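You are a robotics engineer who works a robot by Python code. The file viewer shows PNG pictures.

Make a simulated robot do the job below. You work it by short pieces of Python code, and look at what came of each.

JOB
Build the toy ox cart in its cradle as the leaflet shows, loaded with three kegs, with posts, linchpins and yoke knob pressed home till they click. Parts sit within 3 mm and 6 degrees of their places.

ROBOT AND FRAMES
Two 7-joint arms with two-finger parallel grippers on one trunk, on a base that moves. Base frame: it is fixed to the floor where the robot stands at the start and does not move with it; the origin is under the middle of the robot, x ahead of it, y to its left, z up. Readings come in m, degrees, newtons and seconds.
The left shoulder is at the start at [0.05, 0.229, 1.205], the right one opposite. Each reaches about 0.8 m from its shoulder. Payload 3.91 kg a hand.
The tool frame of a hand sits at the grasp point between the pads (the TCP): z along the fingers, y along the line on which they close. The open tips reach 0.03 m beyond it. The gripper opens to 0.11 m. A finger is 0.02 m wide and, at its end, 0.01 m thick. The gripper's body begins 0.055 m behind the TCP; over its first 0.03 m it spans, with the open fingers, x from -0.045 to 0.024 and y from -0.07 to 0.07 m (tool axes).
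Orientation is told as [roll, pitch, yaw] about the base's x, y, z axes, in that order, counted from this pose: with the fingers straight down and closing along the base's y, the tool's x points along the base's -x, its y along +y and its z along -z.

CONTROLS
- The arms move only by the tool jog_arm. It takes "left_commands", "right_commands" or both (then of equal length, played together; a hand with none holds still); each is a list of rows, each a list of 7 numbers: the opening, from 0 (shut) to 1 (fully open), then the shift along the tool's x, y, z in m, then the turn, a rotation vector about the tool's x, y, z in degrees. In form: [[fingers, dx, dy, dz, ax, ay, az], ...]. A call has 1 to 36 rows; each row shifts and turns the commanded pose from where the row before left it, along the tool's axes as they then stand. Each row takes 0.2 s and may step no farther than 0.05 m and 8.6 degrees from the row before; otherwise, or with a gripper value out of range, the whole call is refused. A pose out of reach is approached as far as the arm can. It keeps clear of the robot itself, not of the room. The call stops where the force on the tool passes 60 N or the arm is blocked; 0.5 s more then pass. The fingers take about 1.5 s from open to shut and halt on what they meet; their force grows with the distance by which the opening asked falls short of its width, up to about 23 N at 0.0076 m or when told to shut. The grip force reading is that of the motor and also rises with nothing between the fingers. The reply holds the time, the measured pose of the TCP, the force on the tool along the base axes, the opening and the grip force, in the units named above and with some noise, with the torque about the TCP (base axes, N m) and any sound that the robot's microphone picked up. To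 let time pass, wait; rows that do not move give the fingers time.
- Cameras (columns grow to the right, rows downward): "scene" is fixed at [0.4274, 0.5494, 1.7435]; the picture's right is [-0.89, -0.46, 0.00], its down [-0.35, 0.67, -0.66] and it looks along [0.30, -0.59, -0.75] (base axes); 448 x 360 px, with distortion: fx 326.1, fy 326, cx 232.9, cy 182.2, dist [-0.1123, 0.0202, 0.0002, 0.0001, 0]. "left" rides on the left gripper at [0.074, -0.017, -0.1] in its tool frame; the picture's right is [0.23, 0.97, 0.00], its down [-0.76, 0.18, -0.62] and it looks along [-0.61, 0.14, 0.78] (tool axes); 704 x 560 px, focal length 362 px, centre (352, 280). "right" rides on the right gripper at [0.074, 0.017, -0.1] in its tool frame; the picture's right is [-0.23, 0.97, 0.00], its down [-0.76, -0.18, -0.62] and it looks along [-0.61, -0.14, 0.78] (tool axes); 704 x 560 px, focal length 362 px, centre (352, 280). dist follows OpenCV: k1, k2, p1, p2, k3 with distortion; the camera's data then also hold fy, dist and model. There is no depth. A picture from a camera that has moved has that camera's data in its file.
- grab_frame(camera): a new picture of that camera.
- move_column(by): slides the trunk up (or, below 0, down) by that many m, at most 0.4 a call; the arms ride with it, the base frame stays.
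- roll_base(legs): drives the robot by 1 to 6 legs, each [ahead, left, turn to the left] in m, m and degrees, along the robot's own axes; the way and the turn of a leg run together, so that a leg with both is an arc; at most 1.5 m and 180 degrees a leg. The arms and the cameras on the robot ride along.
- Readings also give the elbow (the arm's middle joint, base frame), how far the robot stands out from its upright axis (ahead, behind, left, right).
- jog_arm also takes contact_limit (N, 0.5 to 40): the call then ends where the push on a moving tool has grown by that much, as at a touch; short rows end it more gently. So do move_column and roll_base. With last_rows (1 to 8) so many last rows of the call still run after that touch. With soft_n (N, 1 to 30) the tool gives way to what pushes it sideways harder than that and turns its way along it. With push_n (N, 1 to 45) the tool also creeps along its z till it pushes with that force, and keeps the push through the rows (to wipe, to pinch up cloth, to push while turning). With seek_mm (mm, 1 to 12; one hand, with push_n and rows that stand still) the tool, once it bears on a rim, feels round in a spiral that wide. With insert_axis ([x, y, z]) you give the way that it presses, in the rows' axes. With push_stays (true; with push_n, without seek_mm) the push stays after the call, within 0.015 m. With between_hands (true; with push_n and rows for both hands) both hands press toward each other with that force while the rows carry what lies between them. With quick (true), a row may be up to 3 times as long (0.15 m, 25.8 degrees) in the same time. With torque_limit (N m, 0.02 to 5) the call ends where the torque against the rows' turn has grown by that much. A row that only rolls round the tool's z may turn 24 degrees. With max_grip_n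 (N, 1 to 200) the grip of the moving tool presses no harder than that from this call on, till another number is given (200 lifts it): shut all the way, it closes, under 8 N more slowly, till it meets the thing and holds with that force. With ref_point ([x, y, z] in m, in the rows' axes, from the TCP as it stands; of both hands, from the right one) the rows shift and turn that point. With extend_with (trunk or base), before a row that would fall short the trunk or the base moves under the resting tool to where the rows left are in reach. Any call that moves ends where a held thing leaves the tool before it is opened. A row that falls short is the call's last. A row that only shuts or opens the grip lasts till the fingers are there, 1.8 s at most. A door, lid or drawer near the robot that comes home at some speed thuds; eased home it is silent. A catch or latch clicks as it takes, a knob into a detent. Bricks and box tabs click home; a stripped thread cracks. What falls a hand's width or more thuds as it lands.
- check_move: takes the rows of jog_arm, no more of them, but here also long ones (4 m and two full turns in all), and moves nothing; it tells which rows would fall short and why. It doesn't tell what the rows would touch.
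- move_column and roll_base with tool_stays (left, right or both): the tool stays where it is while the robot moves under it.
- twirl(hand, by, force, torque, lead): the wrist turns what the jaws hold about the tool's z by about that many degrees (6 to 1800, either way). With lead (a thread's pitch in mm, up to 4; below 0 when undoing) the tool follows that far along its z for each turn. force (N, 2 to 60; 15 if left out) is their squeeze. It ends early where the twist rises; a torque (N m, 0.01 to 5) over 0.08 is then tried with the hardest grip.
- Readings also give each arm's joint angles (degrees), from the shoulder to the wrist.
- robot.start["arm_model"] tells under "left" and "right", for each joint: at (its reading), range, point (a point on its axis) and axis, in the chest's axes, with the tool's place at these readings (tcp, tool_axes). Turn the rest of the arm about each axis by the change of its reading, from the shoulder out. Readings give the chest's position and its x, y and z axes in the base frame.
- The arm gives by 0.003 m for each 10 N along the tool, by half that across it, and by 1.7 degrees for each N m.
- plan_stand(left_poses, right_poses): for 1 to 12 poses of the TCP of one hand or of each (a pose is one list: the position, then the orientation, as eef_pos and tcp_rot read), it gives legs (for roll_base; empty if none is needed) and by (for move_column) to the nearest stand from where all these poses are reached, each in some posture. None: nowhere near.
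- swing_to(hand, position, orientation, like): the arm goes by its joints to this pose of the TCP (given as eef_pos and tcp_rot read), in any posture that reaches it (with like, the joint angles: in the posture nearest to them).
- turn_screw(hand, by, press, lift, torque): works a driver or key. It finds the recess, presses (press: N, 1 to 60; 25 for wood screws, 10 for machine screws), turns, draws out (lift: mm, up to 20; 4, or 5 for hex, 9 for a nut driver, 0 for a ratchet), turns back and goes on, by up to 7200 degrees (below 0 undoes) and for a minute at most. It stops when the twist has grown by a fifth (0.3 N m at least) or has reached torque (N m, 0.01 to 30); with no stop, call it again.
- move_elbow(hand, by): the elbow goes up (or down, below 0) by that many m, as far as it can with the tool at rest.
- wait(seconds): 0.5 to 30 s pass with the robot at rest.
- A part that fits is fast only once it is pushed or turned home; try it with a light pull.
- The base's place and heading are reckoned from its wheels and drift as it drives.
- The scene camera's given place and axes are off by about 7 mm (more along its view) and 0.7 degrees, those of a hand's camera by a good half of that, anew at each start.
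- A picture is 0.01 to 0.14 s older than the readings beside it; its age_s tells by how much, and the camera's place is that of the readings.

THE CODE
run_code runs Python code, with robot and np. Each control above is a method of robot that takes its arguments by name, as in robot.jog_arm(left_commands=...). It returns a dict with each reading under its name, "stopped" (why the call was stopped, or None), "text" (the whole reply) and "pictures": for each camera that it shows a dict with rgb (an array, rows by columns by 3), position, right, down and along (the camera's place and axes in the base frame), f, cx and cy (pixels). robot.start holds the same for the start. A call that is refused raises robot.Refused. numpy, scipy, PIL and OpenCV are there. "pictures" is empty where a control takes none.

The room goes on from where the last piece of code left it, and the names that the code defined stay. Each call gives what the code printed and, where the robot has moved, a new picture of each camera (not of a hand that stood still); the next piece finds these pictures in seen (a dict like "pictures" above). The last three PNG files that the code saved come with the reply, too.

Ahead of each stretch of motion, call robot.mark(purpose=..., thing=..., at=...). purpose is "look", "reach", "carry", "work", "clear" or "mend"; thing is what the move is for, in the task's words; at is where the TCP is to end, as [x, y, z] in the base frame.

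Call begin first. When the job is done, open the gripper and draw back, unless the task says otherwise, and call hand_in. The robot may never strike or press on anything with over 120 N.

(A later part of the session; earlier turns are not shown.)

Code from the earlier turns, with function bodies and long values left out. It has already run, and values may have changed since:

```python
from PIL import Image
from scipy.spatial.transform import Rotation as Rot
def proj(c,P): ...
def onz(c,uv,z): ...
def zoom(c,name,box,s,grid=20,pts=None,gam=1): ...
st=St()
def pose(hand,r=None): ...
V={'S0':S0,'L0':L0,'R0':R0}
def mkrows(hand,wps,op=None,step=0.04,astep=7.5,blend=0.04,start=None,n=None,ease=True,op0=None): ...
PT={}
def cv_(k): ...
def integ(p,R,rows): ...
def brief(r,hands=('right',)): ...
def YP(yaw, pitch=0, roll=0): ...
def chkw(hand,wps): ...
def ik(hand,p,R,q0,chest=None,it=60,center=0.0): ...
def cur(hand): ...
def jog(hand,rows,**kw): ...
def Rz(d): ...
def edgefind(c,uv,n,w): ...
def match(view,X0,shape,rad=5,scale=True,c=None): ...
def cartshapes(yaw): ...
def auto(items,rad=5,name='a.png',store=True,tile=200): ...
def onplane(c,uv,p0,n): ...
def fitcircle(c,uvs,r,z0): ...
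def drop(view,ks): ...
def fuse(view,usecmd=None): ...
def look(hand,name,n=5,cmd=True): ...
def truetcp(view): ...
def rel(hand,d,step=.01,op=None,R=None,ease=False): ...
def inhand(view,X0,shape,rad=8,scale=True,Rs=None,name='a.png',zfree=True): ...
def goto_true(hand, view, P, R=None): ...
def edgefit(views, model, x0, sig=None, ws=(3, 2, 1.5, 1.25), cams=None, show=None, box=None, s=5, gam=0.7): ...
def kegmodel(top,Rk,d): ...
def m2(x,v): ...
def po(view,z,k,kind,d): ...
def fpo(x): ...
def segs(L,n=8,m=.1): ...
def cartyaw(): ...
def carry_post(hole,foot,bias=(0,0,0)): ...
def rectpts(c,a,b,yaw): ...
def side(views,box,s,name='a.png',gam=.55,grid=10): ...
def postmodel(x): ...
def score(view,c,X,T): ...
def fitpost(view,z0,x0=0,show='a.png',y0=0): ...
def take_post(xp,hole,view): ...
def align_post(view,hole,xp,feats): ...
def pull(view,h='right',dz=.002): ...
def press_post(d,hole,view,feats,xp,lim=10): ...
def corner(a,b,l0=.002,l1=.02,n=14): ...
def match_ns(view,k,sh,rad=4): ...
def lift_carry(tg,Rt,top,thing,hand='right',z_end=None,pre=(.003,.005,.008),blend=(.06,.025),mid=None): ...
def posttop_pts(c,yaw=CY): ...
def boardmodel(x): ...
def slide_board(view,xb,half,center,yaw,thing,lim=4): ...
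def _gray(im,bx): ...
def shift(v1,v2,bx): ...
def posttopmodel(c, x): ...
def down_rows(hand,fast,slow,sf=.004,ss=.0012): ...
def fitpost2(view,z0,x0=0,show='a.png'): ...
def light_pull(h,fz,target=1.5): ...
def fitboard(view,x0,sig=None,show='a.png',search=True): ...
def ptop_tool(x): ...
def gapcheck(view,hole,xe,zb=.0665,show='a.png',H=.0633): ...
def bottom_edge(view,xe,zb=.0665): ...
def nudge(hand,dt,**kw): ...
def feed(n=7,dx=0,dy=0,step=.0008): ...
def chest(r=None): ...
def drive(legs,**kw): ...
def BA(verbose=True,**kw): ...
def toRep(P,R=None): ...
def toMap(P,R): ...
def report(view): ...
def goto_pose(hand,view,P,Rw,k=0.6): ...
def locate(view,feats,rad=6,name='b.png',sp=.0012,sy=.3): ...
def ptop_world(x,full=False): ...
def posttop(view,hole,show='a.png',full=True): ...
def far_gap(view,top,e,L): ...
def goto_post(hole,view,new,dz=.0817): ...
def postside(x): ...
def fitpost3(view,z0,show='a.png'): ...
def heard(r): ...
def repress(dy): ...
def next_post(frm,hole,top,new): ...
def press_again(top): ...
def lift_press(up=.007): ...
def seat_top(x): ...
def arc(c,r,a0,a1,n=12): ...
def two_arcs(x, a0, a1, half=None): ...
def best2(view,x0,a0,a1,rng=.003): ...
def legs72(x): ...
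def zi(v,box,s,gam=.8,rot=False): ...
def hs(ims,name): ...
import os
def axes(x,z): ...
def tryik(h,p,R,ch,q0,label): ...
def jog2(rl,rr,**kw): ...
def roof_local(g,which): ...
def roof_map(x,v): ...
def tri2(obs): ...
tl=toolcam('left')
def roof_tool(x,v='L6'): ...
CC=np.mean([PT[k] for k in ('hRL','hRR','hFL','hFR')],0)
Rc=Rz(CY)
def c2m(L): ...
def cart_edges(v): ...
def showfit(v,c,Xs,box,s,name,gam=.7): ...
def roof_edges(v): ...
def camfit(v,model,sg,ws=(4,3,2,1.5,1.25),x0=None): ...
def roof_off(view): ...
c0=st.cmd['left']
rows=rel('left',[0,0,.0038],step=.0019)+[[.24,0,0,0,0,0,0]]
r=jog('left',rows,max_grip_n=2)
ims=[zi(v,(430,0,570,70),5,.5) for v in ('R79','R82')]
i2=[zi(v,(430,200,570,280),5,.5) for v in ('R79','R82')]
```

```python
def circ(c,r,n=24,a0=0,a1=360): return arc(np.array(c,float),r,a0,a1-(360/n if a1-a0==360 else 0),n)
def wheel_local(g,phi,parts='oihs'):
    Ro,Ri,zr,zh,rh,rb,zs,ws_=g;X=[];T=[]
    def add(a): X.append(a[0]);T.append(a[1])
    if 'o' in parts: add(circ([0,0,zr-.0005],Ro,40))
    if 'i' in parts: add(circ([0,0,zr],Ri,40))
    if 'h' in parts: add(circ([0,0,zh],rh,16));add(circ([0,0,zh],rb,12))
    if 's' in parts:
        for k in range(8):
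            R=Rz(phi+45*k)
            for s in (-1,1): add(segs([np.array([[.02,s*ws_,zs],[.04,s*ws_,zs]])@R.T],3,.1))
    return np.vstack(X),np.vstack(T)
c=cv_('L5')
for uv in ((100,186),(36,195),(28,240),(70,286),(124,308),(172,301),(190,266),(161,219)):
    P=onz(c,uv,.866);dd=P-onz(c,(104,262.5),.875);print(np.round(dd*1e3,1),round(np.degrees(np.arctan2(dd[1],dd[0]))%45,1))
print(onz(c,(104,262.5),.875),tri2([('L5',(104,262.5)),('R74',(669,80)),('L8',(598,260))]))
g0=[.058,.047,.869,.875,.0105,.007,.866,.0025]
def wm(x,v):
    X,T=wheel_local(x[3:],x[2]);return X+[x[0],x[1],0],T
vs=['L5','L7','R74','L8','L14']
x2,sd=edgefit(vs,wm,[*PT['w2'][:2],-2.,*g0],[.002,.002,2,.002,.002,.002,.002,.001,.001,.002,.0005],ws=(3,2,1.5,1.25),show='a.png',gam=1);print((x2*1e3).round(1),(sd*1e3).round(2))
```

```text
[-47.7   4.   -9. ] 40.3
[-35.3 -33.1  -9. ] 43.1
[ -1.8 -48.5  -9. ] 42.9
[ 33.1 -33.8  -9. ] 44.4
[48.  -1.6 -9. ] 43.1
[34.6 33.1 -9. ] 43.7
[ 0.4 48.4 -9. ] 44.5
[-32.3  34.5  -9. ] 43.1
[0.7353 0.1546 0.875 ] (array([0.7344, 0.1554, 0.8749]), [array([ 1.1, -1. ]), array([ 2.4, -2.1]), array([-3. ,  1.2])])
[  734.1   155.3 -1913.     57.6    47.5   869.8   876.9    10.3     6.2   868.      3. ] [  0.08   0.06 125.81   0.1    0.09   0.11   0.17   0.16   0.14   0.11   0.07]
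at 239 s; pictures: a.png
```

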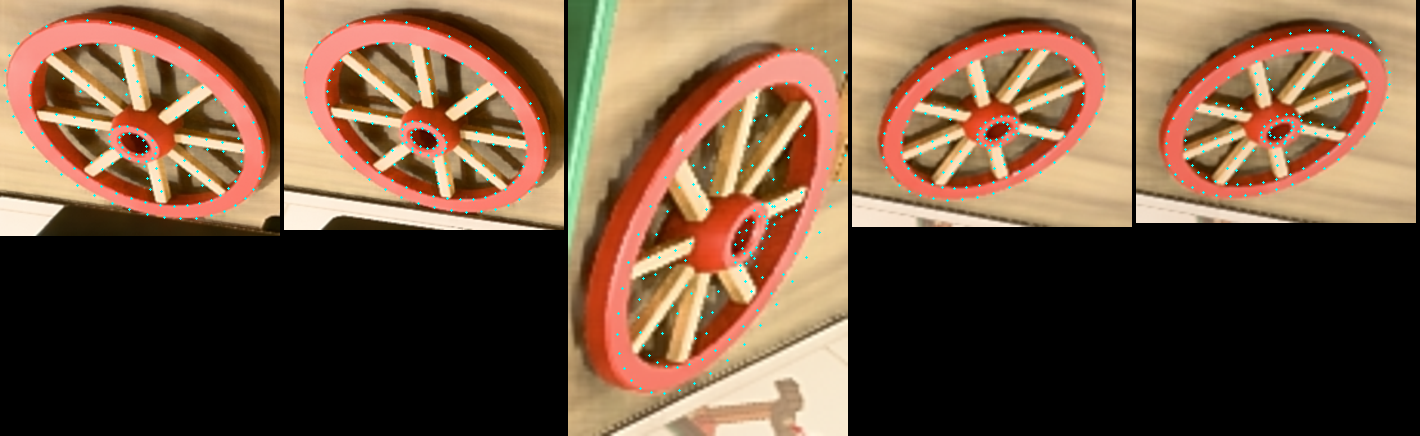

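```python
w2=np.array([.7345,.1553,.868]);Rw=YP(110.6);P=w2+.052*Rw[:,1];P[2]=.917;tg,Rt=toRep(P,Rw);tg=tg+[0,-.001,0];print(tg)
p,R=cur('left');W=[([p[0],p[1],1.125],R),([.675,.07,1.10],YP(75)),([tg[0],tg[1],.99],Rt),(tg,Rt)];chkw('left',W)
rows=mkrows('left',W,op=lambda u:float(np.interp(u,[1.2,2.5],[.24,.16])),blend=[.022,.08,.04]);print(len(rows))
robot.mark(purpose='reach',thing='wheel',at=[tg[0],tg[1],.888])
r=jog('left',rows,max_grip_n=200);brief(r,['left']);print(heard(r));look('left','L15');look('right','R83',cmd=False)
def wtool(parts,keep=None):
    def f(x,v):
        X,T=wheel_local([x[7],x[8],0,.007,.0103,.0062,-.002,.0028],x[6],parts);R=Rot.from_rotvec([x[3],x[4],0]).as_matrix()@np.diag([-1,1,-1.]);X=X@R.T+x[:3];T=T@R.T
        return (X,T) if keep is None else (X[keep],T[keep])
    return f
x0=np.array([0,-.052,.049,0,0,0,22.5,.0576,.0475]);showfit('L15',tl,[(wtool('oihs')(x0,0)[0],(0,255,255))],(0,0,480,360),2.5,'a.png',gam=1)
```

```text
[0.6876 0.1374 0.917 ]
every row is in reach
19
t=243.3 stopped=None err=[-0.1  2.6  0.8] [-0.1  0.1  0. ]
 left p=[0.6873, 0.1393, 0.9143] rot=[0.1, 0.0, 110.9] F=[-0.1, -0.4, 0.2] T=[0.01, 0.0, 0.0] w=0.0187 g=0.1 q=[98.2, 68.6, -119.7, 123.0, -99.7, 70.1, -14.1]
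 | left joints allow a turn about the tool's z of: [160.0, -180.0] chest [0.3338, -0.1533, 1.2025]
at 243 s; pictures: scene, left, a.png
```

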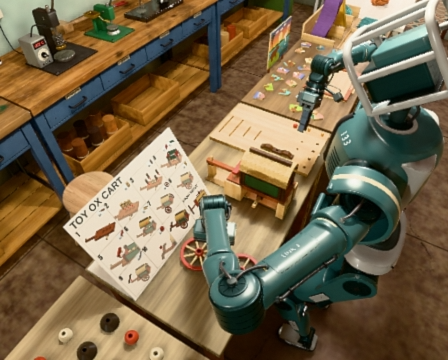

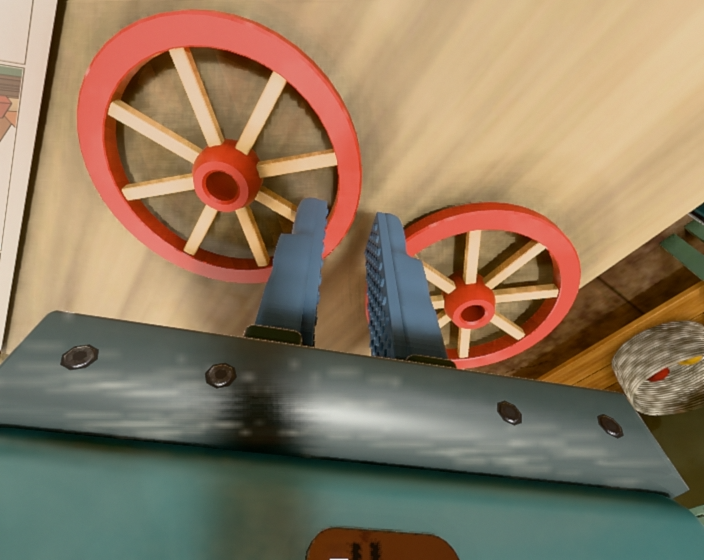

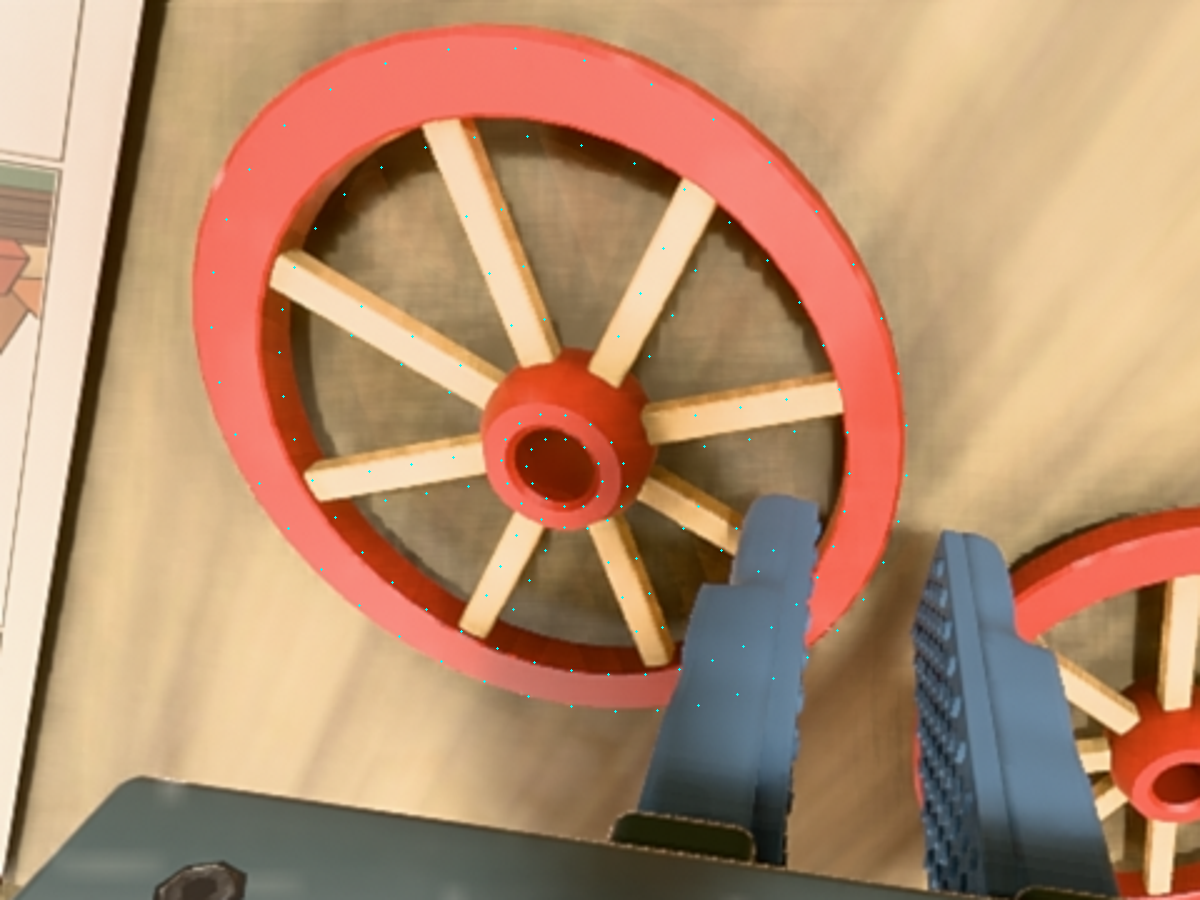

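```python
def wfit(view,cam,x0,sig,mask,ws=(6,4,3,2,1.5,1.25),parts='oihs',show='a.png'):
    uv=proj(cam,wtool(parts)(np.array(x0),0)[0]);keep=~mask(uv)
    x,sd=edgefit([view],wtool(parts,keep),x0,sig,ws=ws,cams={view:cam},show=show,gam=1);print(view,'rim-top centre mm',(x[:3]*1e3).round(2),'tilt',np.degrees(x[3:5]).round(2),'phi %.2f'%x[6],'R',(x[7:]*1e3).round(2),'sd',(sd[:3]*1e3).round(2));return x
mL=lambda uv:(uv[:,0]>262)&(uv[:,1]>190)&(uv[:,0]<345)
xw=wfit('L15',tl,[.002,-.053,.047,0,0,0,22.5,.0576,.0475],[.003,.003,.002,.004,.004,1,3,.0003,.0005],mL)
p,R=truetcp('L15');print(p,p+R@xw[:3])
```

```text
L15 rim-top centre mm [  2.34 -53.02  46.62] tilt [ 0.08 -0.03] phi 22.42 R [57.5  47.56] sd [0.31 0.17 0.63]
[0.6857 0.1375 0.9164] [0.736  0.154  0.8697]
at 243 s; pictures: a.png
```

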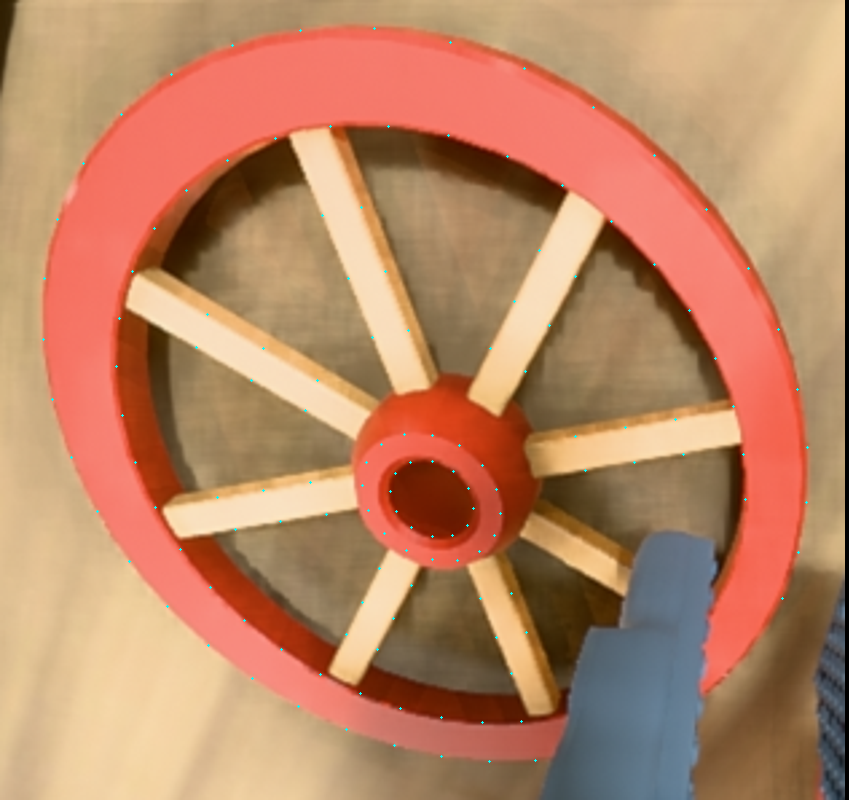

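```python
r=jog('left',[[.16,.0019,-.0012,.011,0,0,0],[.16,0,0,.010,0,0,0],[.16,0,0,.006,0,0,0],[.16,0,0,0,0,0,0]],contact_limit=5);brief(r,['left']);look('left','L16')
xw=wfit('L16',tl,xw-[.0019,-.0012,.027,0,0,0,0,0,0],[.003,.003,.002,.004,.004,1,3,.0001,.0001],lambda uv:((uv[:,0]>262)&(uv[:,1]>190))|(uv[:,1]>295))
```

```text
t=245.1 stopped=stopped in row 4 (left hand): the force on the tool changed by as much as was asked; the commanded pose now lies on the row's line, as far along as the tool got err=[0.4 3.1 2.7] [-0.1  0.   0. ]
 left p=[0.69, 0.138, 0.8921] rot=[0.1, 0.0, 110.8] F=[0.0, -0.6, 0.3] T=[-0.02, -0.02, -0.01] w=0.0187 g=0.1 q=[94.6, 66.7, -120.3, 120.9, -102.4, 66.9, -13.2]
 | left joints allow a turn about the tool's z of: [160.0, -180.0]
 | stopped in row 4 (left hand): the force on the tool changed by as much as was asked; the commanded pose now lies on the row's line, as far along as the tool got chest [0.3338, -0.1533, 1.2024]
L16 rim-top centre mm [  1.03 -50.63  19.24] tilt [ 0.13 -0.02] phi 22.92 R [57.5  47.55] sd [0.14 0.1  0.3 ]
at 245 s; pictures: scene, left, a.png
```

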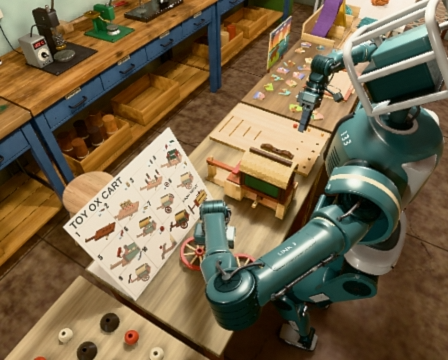

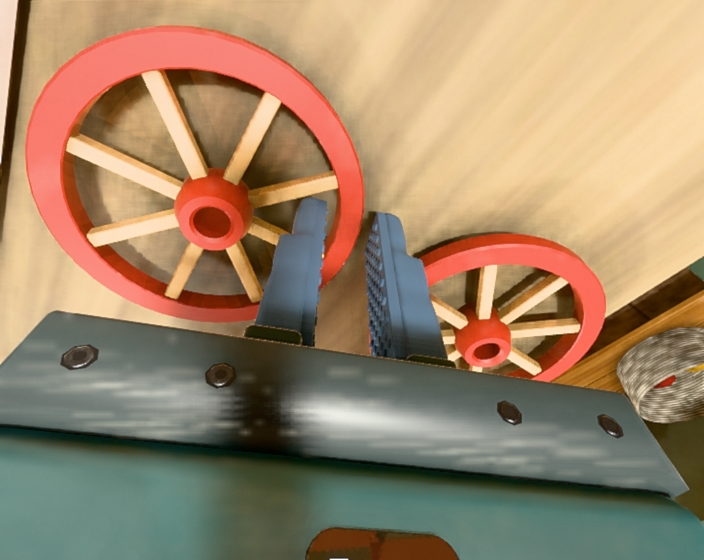

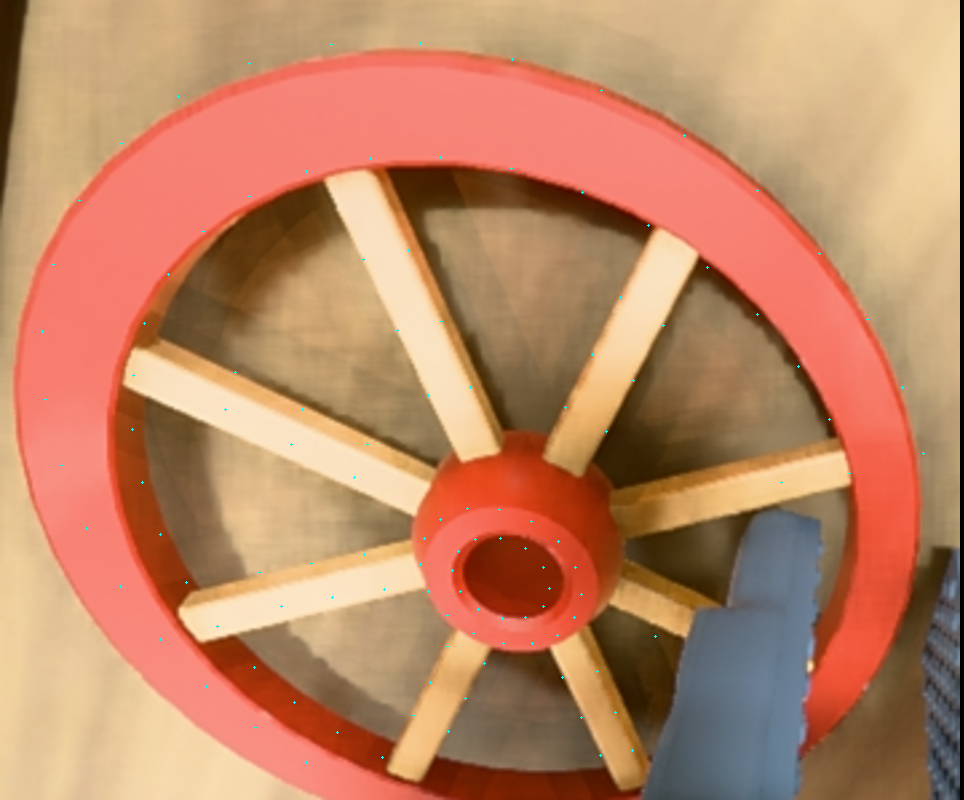

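```python
mL2=lambda uv:((uv[:,0]>262)&(uv[:,1]>190))|(uv[:,1]>305)
best=None
for dy in (-.052,-.054):
  for tx in (-.06,-.03,0,.03,.06):
    for z in (.018,.021,.024):
        x0=np.array([.0005,dy,z,tx,0,0,22.5,.0575,.0475]);X,T=wtool('oihs')(x0,0);k=~mL2(proj(tl,X));s=score('L16',tl,X[k],T[k])
        if best is None or s>best[0]: best=(s,x0)
print(best)
xw=wfit('L16',tl,best[1],[.003,.003,.003,.1,.1,1,3,.0001,.0001],mL2,ws=(8,6,4,3,2,1.5,1.25))
zoom(V['L16'],'b.png',(230,150,430,330),5,20)
```

```text
(np.float64(3.2445242287741607), array([ 0.0005, -0.052 ,  0.024 ,  0.    ,  0.    ,  0.    , 22.5   ,  0.0575,  0.0475]))
L16 rim-top centre mm [  0.67 -50.8   22.89] tilt [4.9  3.64] phi 22.73 R [57.47 47.53] sd [0.14 0.12 0.31]
at 245 s; pictures: a.png, b.png
```

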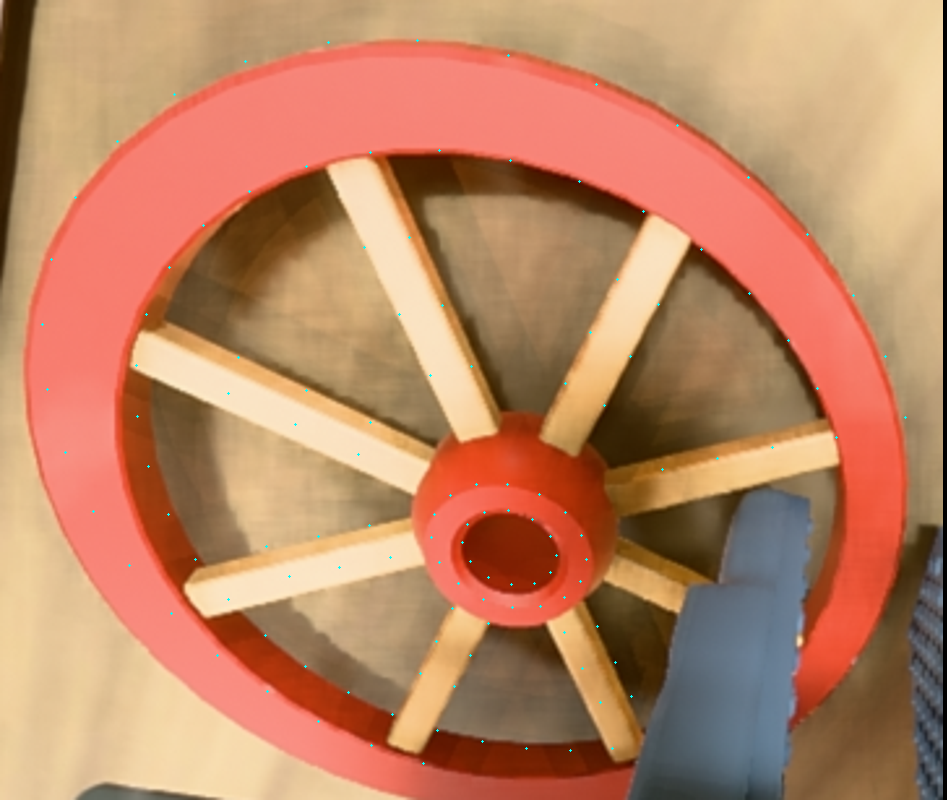

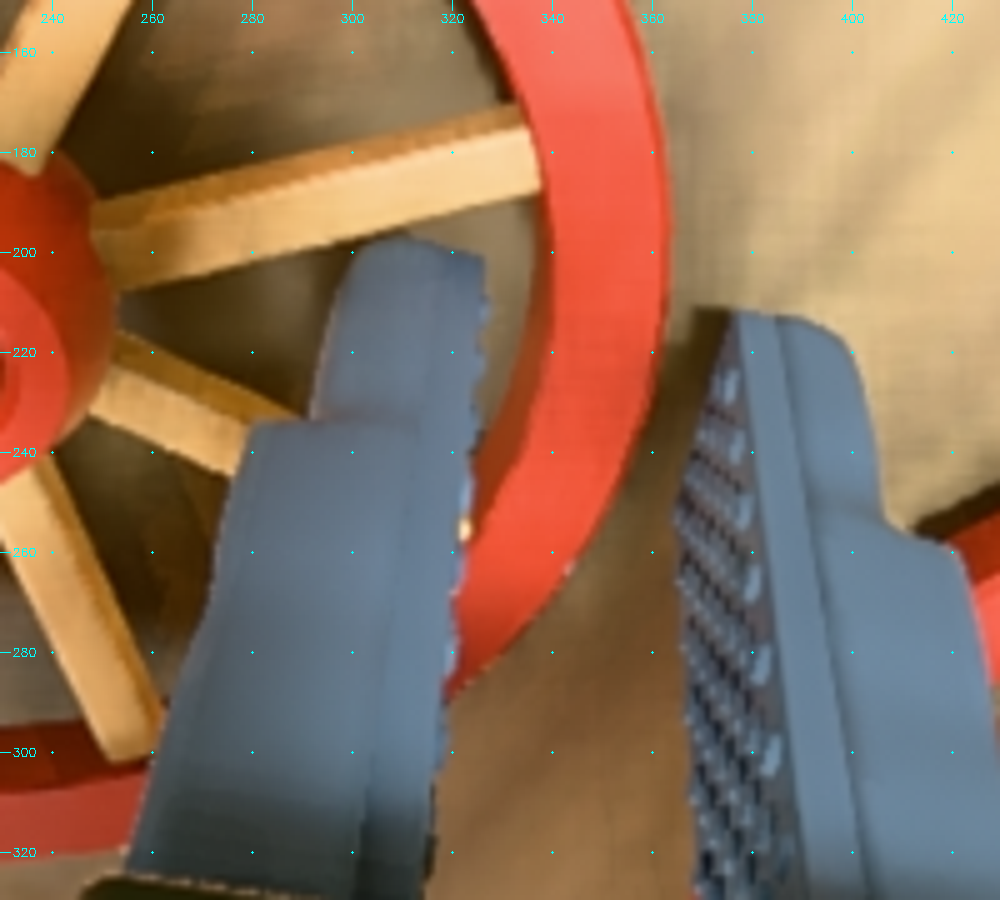

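```python
from scipy.optimize import minimize
def sc_w(x,view='L16',cam=tl,mask=mL2):
    X,T=wtool('oihs')(np.r_[x[:3]/1e3,np.radians(x[3:5]),0,x[5],.0575,.0475],0);k=~mask(proj(cam,X));return -score(view,cam,X[k],T[k])
rg=np.random.default_rng(0);res=[]
for i in range(4000):
    x=np.array([.5,-52,22.5,6,3,22.5])+rg.normal(size=6)*[1.2,1.2,1.5,2.5,3,1];res.append((sc_w(x),x))
res.sort(key=lambda a:a[0]);out=[]
for s,x in res[:6]:
    o=minimize(sc_w,x,method='Nelder-Mead',options=dict(initial_simplex=np.vstack([x,x+np.eye(6)*.5]),maxfev=400));out.append((o.fun,o.x));print(round(o.fun,2),o.x.round(2))
x=min(out,key=lambda a:a[0])[1]
xw=wfit('L16',tl,np.r_[x[:3]/1e3,np.radians(x[3:5]),0,x[5],.0575,.0475],[.003,.003,.003,.1,.1,1,3,.0001,.0001],mL2,ws=(2,1.5,1.25))
Rw_=Rot.from_rotvec([xw[3],xw[4],0]).as_matrix()@np.diag([-1,1,-1.])
for a in (67.5,112.5):
    u=np.array([np.cos(np.radians(a+xw[6]-22.5)),np.sin(np.radians(a+xw[6]-22.5)),0])
    print(a,[((xw[:3]+Rw_@(u*r_+[0,0,-.002]))*1e3).round(1).tolist() for r_ in (.033,.036,.04,.0475)])
print('rim',[((xw[:3]+Rw_@[0,r_,0])*1e3).round(1).tolist() for r_ in (.0475,.0575)])
```

```text
-6.7 [ -0.17 -50.89  21.65   9.44  -2.37  22.58]
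-6.7 [ -0.17 -50.89  21.66   9.45  -2.36  22.58]
-6.7 [ -0.17 -50.89  21.65   9.44  -2.36  22.58]
-6.7 [ -0.18 -50.89  21.68   9.46  -2.37  22.58]
-6.7 [ -0.17 -50.89  21.65   9.44  -2.37  22.58]
-6.7 [ -0.17 -50.89  21.64   9.42  -2.36  22.59]
L16 rim-top centre mm [ -0.18 -50.87  21.71] tilt [ 9.5  -2.39] phi 22.65 R [57.49 47.49] sd [0.12 0.08 0.25]
67.5 [[-12.9, -21.1, 28.2], [-14.1, -18.3, 28.6], [-15.6, -14.7, 29.1], [-18.5, -7.8, 30.2]]
112.5 [[12.3, -21.2, 29.2], [13.5, -18.5, 29.7], [15.0, -14.8, 30.4], [17.9, -8.0, 31.7]]
rim [[-0.3, -4.0, 29.5], [-0.4, 5.8, 31.2]]
at 245 s; pictures: a.png
```

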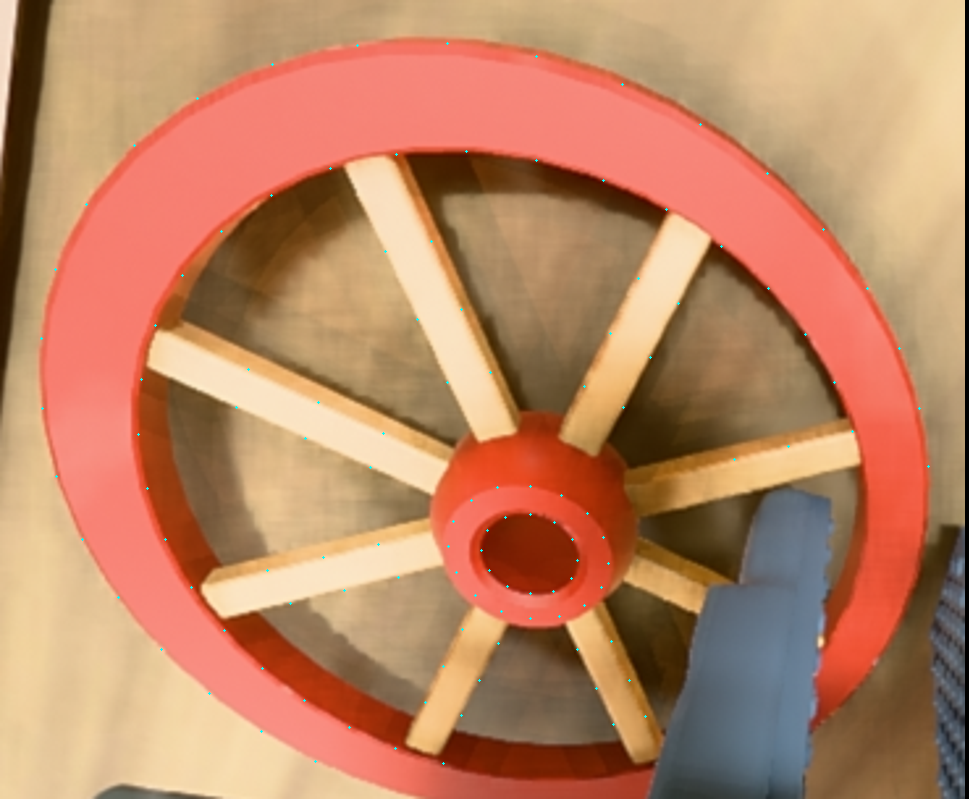

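```python
robot.mark(purpose='mend',thing='wheel',at=[.69,.138,.888])
p,R=pose('left');print(st.cmd['left'][0],p)
r=jog('left',[[.122,0,0,0,0,0,0],[.122,0,0,0,0,0,0],[.122,0,0,0,0,0,0]]);brief(r,['left']);look('left','L17')
def wsearch(view,cam,mask,x0,sd,n=2500):
    rg=np.random.default_rng(0);res=[]
    for i in range(n):
        x=np.array(x0)+rg.normal(size=6)*sd;res.append((sc_w(x,view,cam,mask),x))
    res.sort(key=lambda a:a[0]);out=[]
    for s,x in res[:4]:
        o=minimize(sc_w,x,args=(view,cam,mask),method='Nelder-Mead',options=dict(initial_simplex=np.vstack([x,x+np.eye(6)*.5]),maxfev=400));out.append((o.fun,o.x))
    s,x=min(out,key=lambda a:a[0]);print('score',round(s,2))
    return wfit(view,cam,np.r_[x[:3]/1e3,np.radians(x[3:5]),0,x[5],.0575,.0475],[.003,.003,.003,.1,.1,1,3,.0001,.0001],mask,ws=(2,1.5,1.25))
xw=wsearch('L17',tl,mL2,[0,-51.5,22.5,4,-1,22.5],[1,1.2,1.2,4,2,1])
```

```text
[0.6898 0.1391 0.8927] [0.69   0.138  0.8921]
t=245.8 stopped=None err=[-0.  -0.1  0. ] [-0.  0. -0.]
 left p=[0.6899, 0.138, 0.8921] rot=[0.1, 0.0, 110.8] F=[-0.8, 0.3, -0.3] T=[0.03, 0.0, -0.01] w=0.0137 g=0.6 q=[94.6, 66.7, -120.3, 120.9, -102.4, 66.9, -13.2]
 | left_mean force: [0.47, 0.36, 0.44]
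 | right_mean force: [-0.19, 0.18, -0.08]
 | left joints allow a turn about the tool's z of: [160.0, -180.0] chest [0.3338, -0.1533, 1.2025]
score -6.81
L17 rim-top centre mm [ -0.08 -50.11  21.92] tilt [ 7.05 -1.67] phi 22.30 R [57.48 47.5 ] sd [0.13 0.09 0.27]
at 246 s; pictures: scene, left, a.png
```

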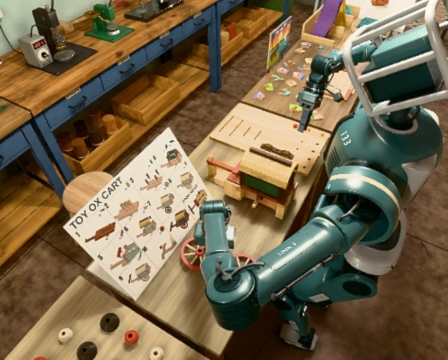

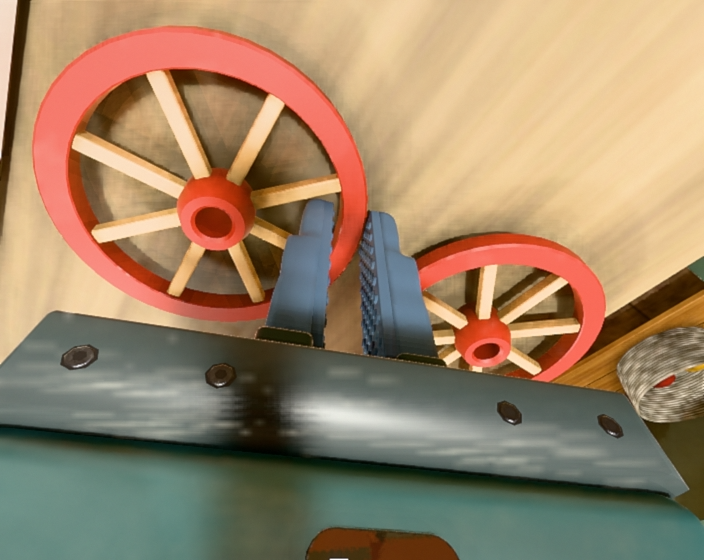

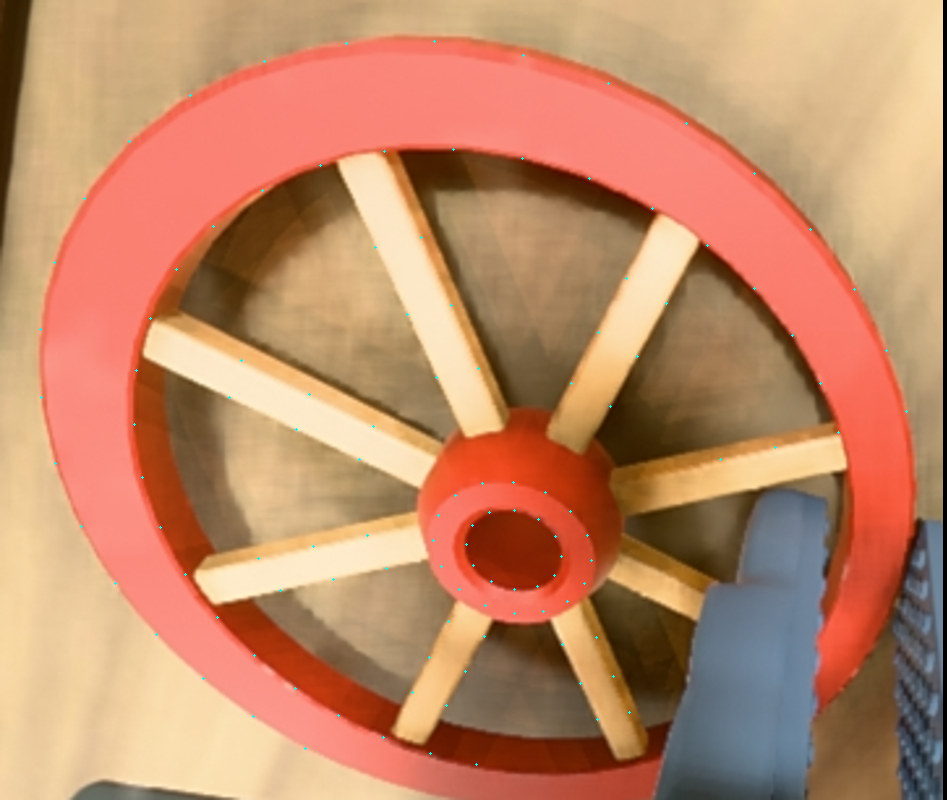

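```python
r=jog('left',[[.122,0,.001,-.001,0,0,0],[.122,0,0,0,0,0,0]]);brief(r,['left']);look('left','L18')
xw=wsearch('L18',tl,mL2,[0,-52,23.5,3,-1,22.5],[1,1.2,1.2,4,2,1])
```

```text
t=246.3 stopped=None err=[-1.2 -1.2  0.7] [ 0.1  0.  -0. ]
 left p=[0.689, 0.1371, 0.893] rot=[0.1, 0.0, 110.8] F=[-0.2, -0.4, 0.8] T=[0.01, -0.01, -0.01] w=0.0137 g=0.1 q=[94.7, 66.8, -120.3, 121.2, -102.5, 67.1, -13.0]
 | left joints allow a turn about the tool's z of: [160.0, -180.0] chest [0.3338, -0.1533, 1.2025]
score -7.11
L18 rim-top centre mm [ -0.33 -52.25  22.79] tilt [ 1.91 -0.63] phi 22.21 R [57.49 47.5 ] sd [0.13 0.1  0.27]
at 246 s; pictures: scene, a.png
```

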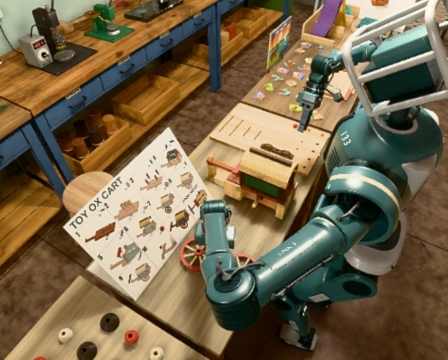

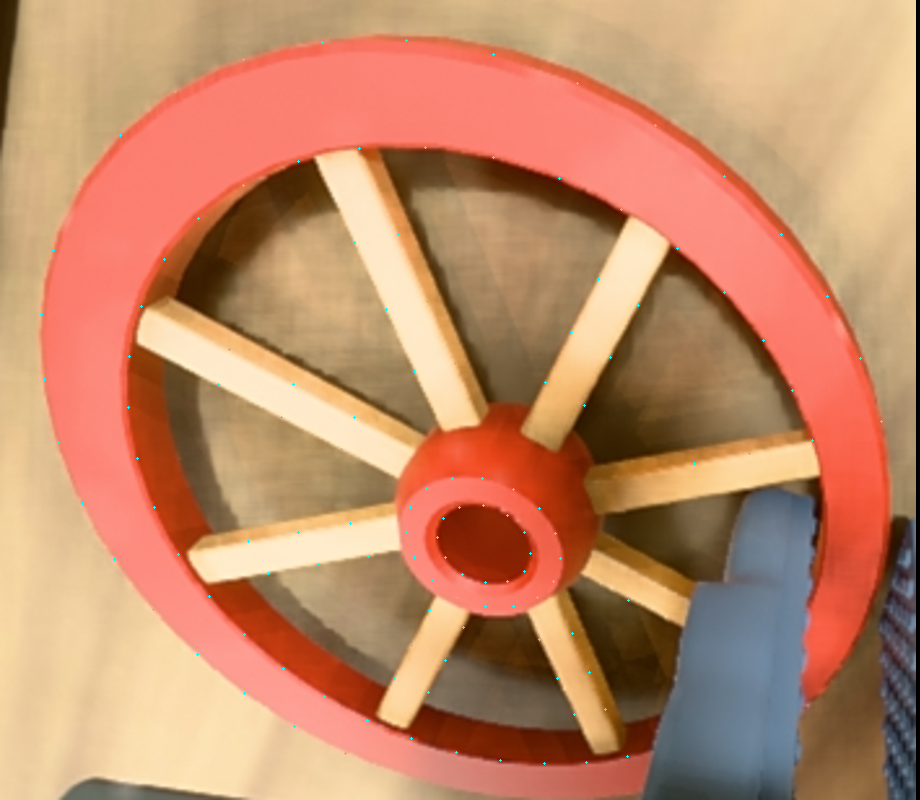

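```python
robot.mark(purpose='reach',thing='wheel',at=[.689,.137,.889])
r=jog('left',[[.122,0,-.0007,0,0,0,0],[.122,0,0,.0035,0,0,0],[.122,0,0,0,0,0,0],[0,0,0,0,0,0,0]],max_grip_n=200);brief(r,['left']);look('left','L19')
xw=wsearch('L19',tl,mL2,[0,-52,19.5,1,0,22.5],[1,1.,1.2,2,2,1])
```

```text
t=247.5 stopped=None err=[ 0.1 -1.1 -0.1] [ 0.  -0.1  0.1]
 left p=[0.6897, 0.1375, 0.8888] rot=[0.1, 0.0, 110.8] F=[0.2, 0.4, 0.9] T=[0.01, 0.04, 0.01] w=0.0098 g=23.5 q=[94.2, 66.6, -120.4, 120.8, -102.8, 66.5, -13.1]
 | left_mean force: [0.2, -0.08, 0.01]
 | right_mean force: [0.15, -0.03, -0.38]
 | left joints allow a turn about the tool's z of: [160.0, -180.0] chest [0.3338, -0.1533, 1.2025]
score -7.06
L19 rim-top centre mm [  1.44 -52.14  20.02] tilt [ 0.16 -0.17] phi 20.12 R [57.5  47.49] sd [0.13 0.1  0.27]
at 248 s; pictures: scene, left, a.png
```

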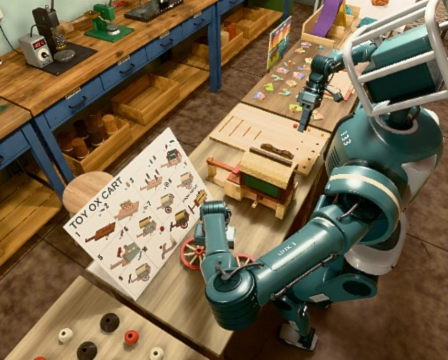

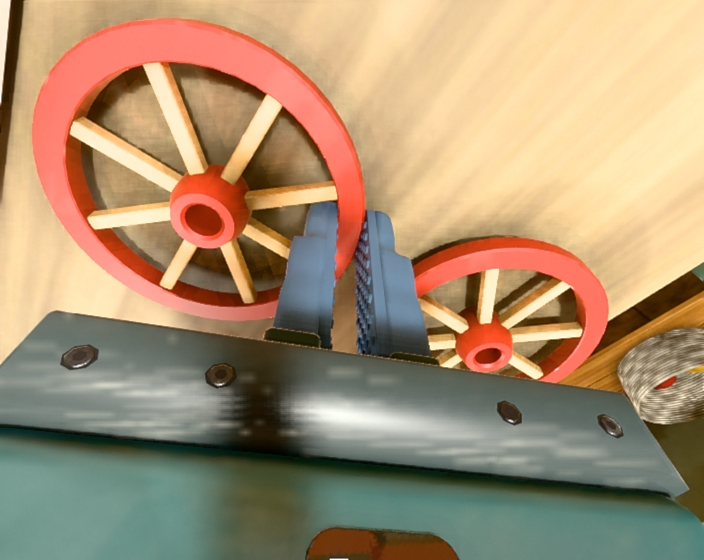

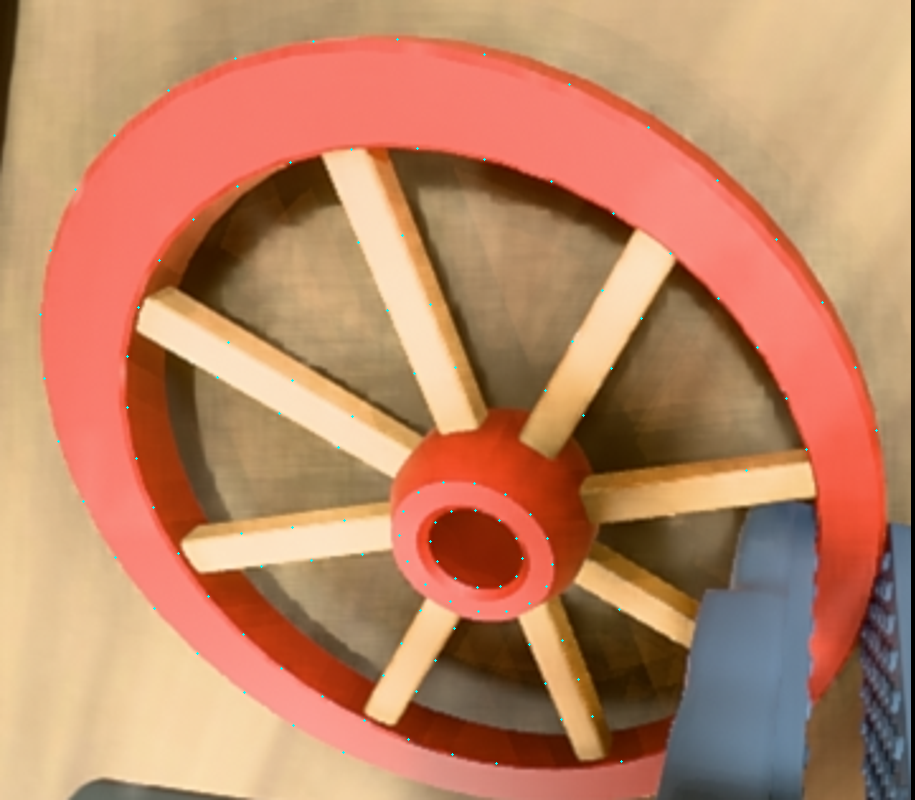

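```python
ims=[zi('L2',(385,40,495,150),7,1.2,True),zi('L3',(110,85,215,190),7,1.2,True)];hs(ims,'a.png');os.remove('tmp.png')
zoom(V['L2'],'b.png',(250,0,395,110),8,0)
```

```text
at 248 s; pictures: a.png, b.png
```

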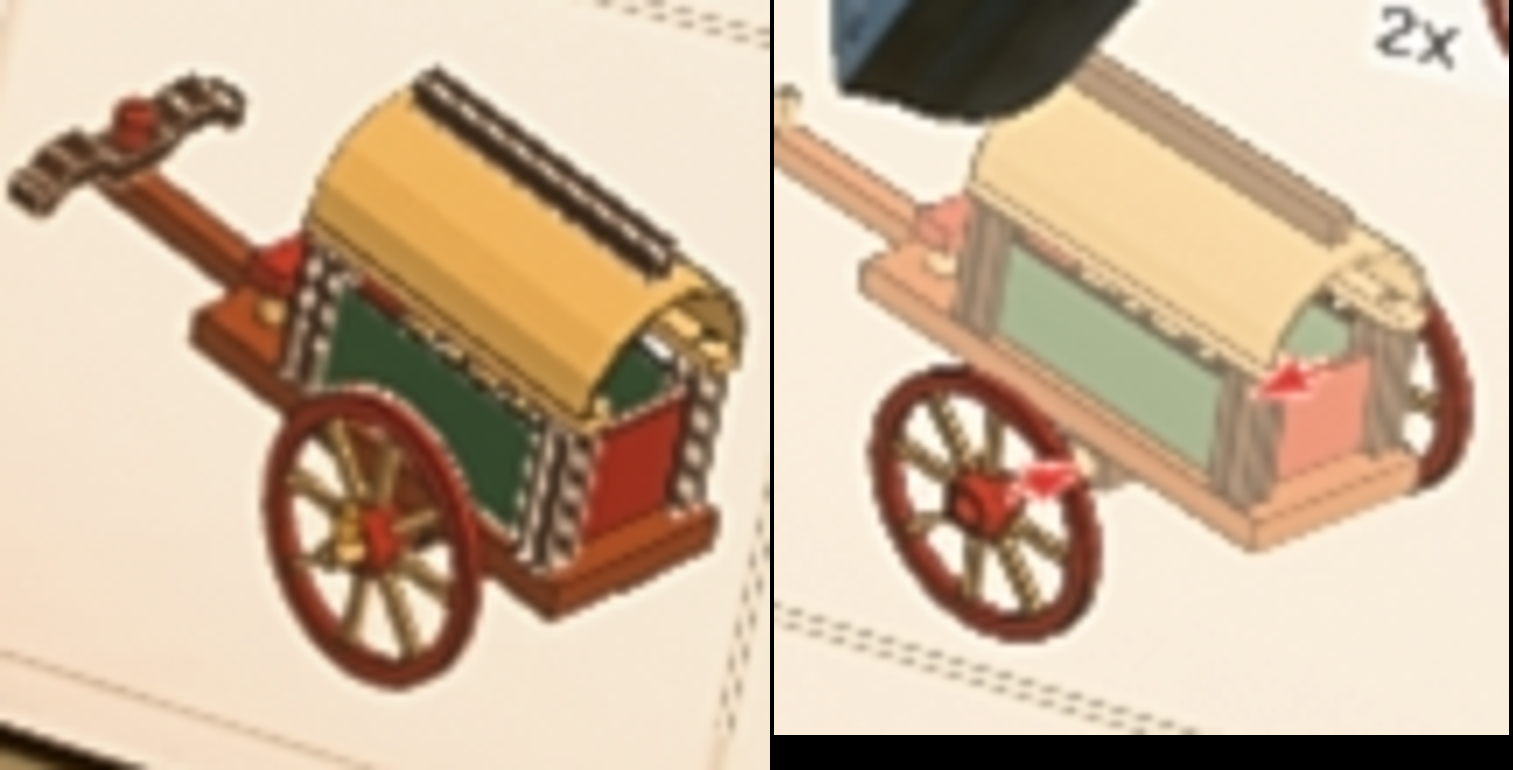

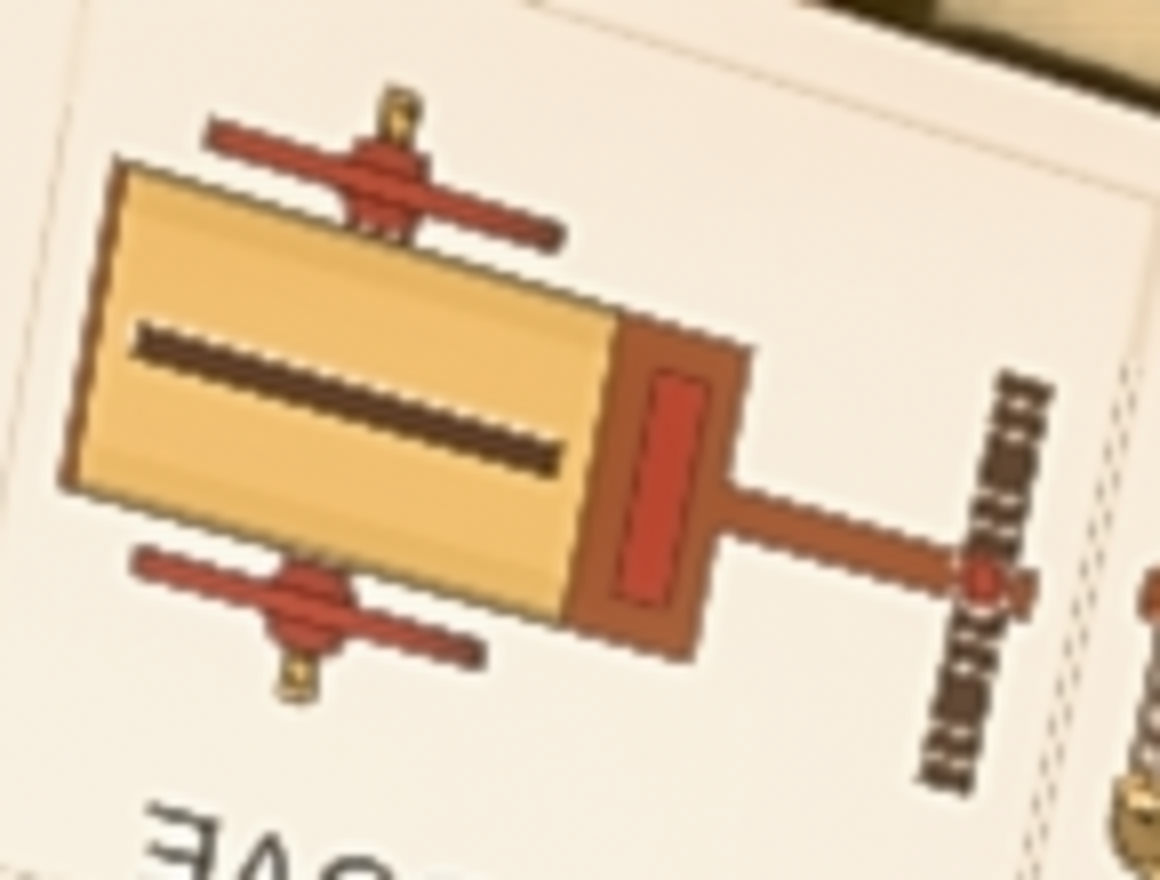

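```python
AX=CC+[0,0,-.0234]
def mountR(side,rho):
    return Rc@axes([np.cos(np.radians(rho)),0,np.sin(np.radians(rho))],[0,-side,0])
def trace(hand,rows,start=None):
    s=start or cur(hand);out=[]
    for r_ in rows: s=integ(*s,[r_]);out.append(s)
    return out
body=np.array([[x,y,z] for x in (-.045,.024) for y in (-.07,.07) for z in (-.055,-.085)]+[[.1,y,z] for y in (-.04,.04) for z in (-.075,-.13)])
RmL=mountR(1,20.1);hubL=np.array([.00144,-.05214,.037])
P=AX+Rc@[0,.0945+.012,.0015]-RmL@hubL;tg,Rt=toRep(P,RmL);tg=tg+[-.0005,-.001,.0005];print(tg)
p,R=cur('left');pre=[[0,*map(float,R.T@[0,0,z]),0,0,0] for z in (.006,)];s=integ(p,R,pre)
W=[(p+[0,0,.045],R),(tg+[.004,.05,.02],Rt),(tg,Rt)];chkw('left',W)
rows=pre+mkrows('left',W,blend=[.03,.025],start=s);print(len(rows))
rim=np.vstack([circ([xw[0],xw[1],z],.0575,36)[0] for z in (.02,.03)])
for p_,R_ in trace('left',rows):
    Xw=rim@R_.T+p_;B=body@R_.T+p_;print(p_.round(3),'wheel zmin %.3f xmax %.3f ymin %.3f | body zmin %.3f xmax %.3f ymin %.3f'%(Xw[:,2].min(),Xw[:,0].max(),Xw[:,1].min(),B[:,2].min(),B[:,0].max(),B[:,1].min()))
q=st.last['left_joint angles']
for p_,R_ in trace('left',rows)[::3]+trace('left',rows)[-1:]:
    q,e,pts=ik('left',p_,R_,q);print(q.round(0),round(e,4),pts[3].round(2))
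```

```text
[0.6356 0.0044 0.9635]
every row is in reach
17
[0.689 0.139 0.896] wheel zmin 0.866 xmax 0.796 ymin 0.099 | body zmin 0.951 xmax 0.763 ymin 0.031
[0.689 0.139 0.92 ] wheel zmin 0.889 xmax 0.796 ymin 0.098 | body zmin 0.974 xmax 0.763 ymin 0.031
[0.686 0.132 0.935] wheel zmin 0.893 xmax 0.790 ymin 0.091 | body zmin 0.979 xmax 0.769 ymin 0.034
[0.682 0.126 0.941] wheel zmin 0.889 xmax 0.784 ymin 0.084 | body zmin 0.975 xmax 0.775 ymin 0.038
[0.678 0.12  0.946] wheel zmin 0.883 xmax 0.778 ymin 0.077 | body zmin 0.968 xmax 0.779 ymin 0.044
[0.674 0.113 0.95 ] wheel zmin 0.878 xmax 0.771 ymin 0.071 | body zmin 0.960 xmax 0.783 ymin 0.051
[0.671 0.107 0.953] wheel zmin 0.873 xmax 0.765 ymin 0.065 | body zmin 0.951 xmax 0.786 ymin 0.058
[0.667 0.101 0.957] wheel zmin 0.869 xmax 0.758 ymin 0.059 | body zmin 0.943 xmax 0.787 ymin 0.067
[0.663 0.094 0.961] wheel zmin 0.866 xmax 0.752 ymin 0.053 | body zmin 0.935 xmax 0.786 ymin 0.076
[0.66  0.088 0.964] wheel zmin 0.864 xmax 0.746 ymin 0.047 | body zmin 0.928 xmax 0.785 ymin 0.085
[0.656 0.082 0.968] wheel zmin 0.864 xmax 0.740 ymin 0.042 | body zmin 0.921 xmax 0.781 ymin 0.094
[0.652 0.076 0.971] wheel zmin 0.865 xmax 0.734 ymin 0.037 | body zmin 0.915 xmax 0.777 ymin 0.101
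[0.648 0.069 0.975] wheel zmin 0.867 xmax 0.728 ymin 0.032 | body zmin 0.909 xmax 0.771 ymin 0.104
[0.644 0.06  0.978] wheel zmin 0.870 xmax 0.723 ymin 0.026 | body zmin 0.905 xmax 0.763 ymin 0.104
[0.64  0.046 0.978] wheel zmin 0.871 xmax 0.717 ymin 0.014 | body zmin 0.899 xmax 0.753 ymin 0.099
[0.637 0.017 0.969] wheel zmin 0.863 xmax 0.713 ymin -0.015 | body zmin 0.887 xmax 0.748 ymin 0.071
[0.636 0.004 0.963] wheel zmin 0.857 xmax 0.712 ymin -0.028 | body zmin 0.882 xmax 0.747 ymin 0.058
[  95.   68. -120.  121. -102.   67.  -14.] 0.0 [0.52 0.36 1.2 ]
[  99.   73. -116.  120.  -83.   68.  -20.] 0.0 [0.49 0.37 1.21]
[  95.   77. -114.  116.  -61.   64.  -30.] 0.0 [0.47 0.37 1.2 ]
[  89.   80. -114.  112.  -38.   60.  -40.] 0.0 [0.46 0.38 1.19]
[  80.   81. -114.  110.  -15.   59.  -53.] 0.0 [0.45 0.38 1.18]
[  69.   74. -115.  113.    7.   55.  -69.] 0.0 [0.48 0.37 1.16]
[  68.   73. -115.  113.    8.   52.  -70.] 0.0 [0.48 0.37 1.15]
at 248 s; pictures: scene
```

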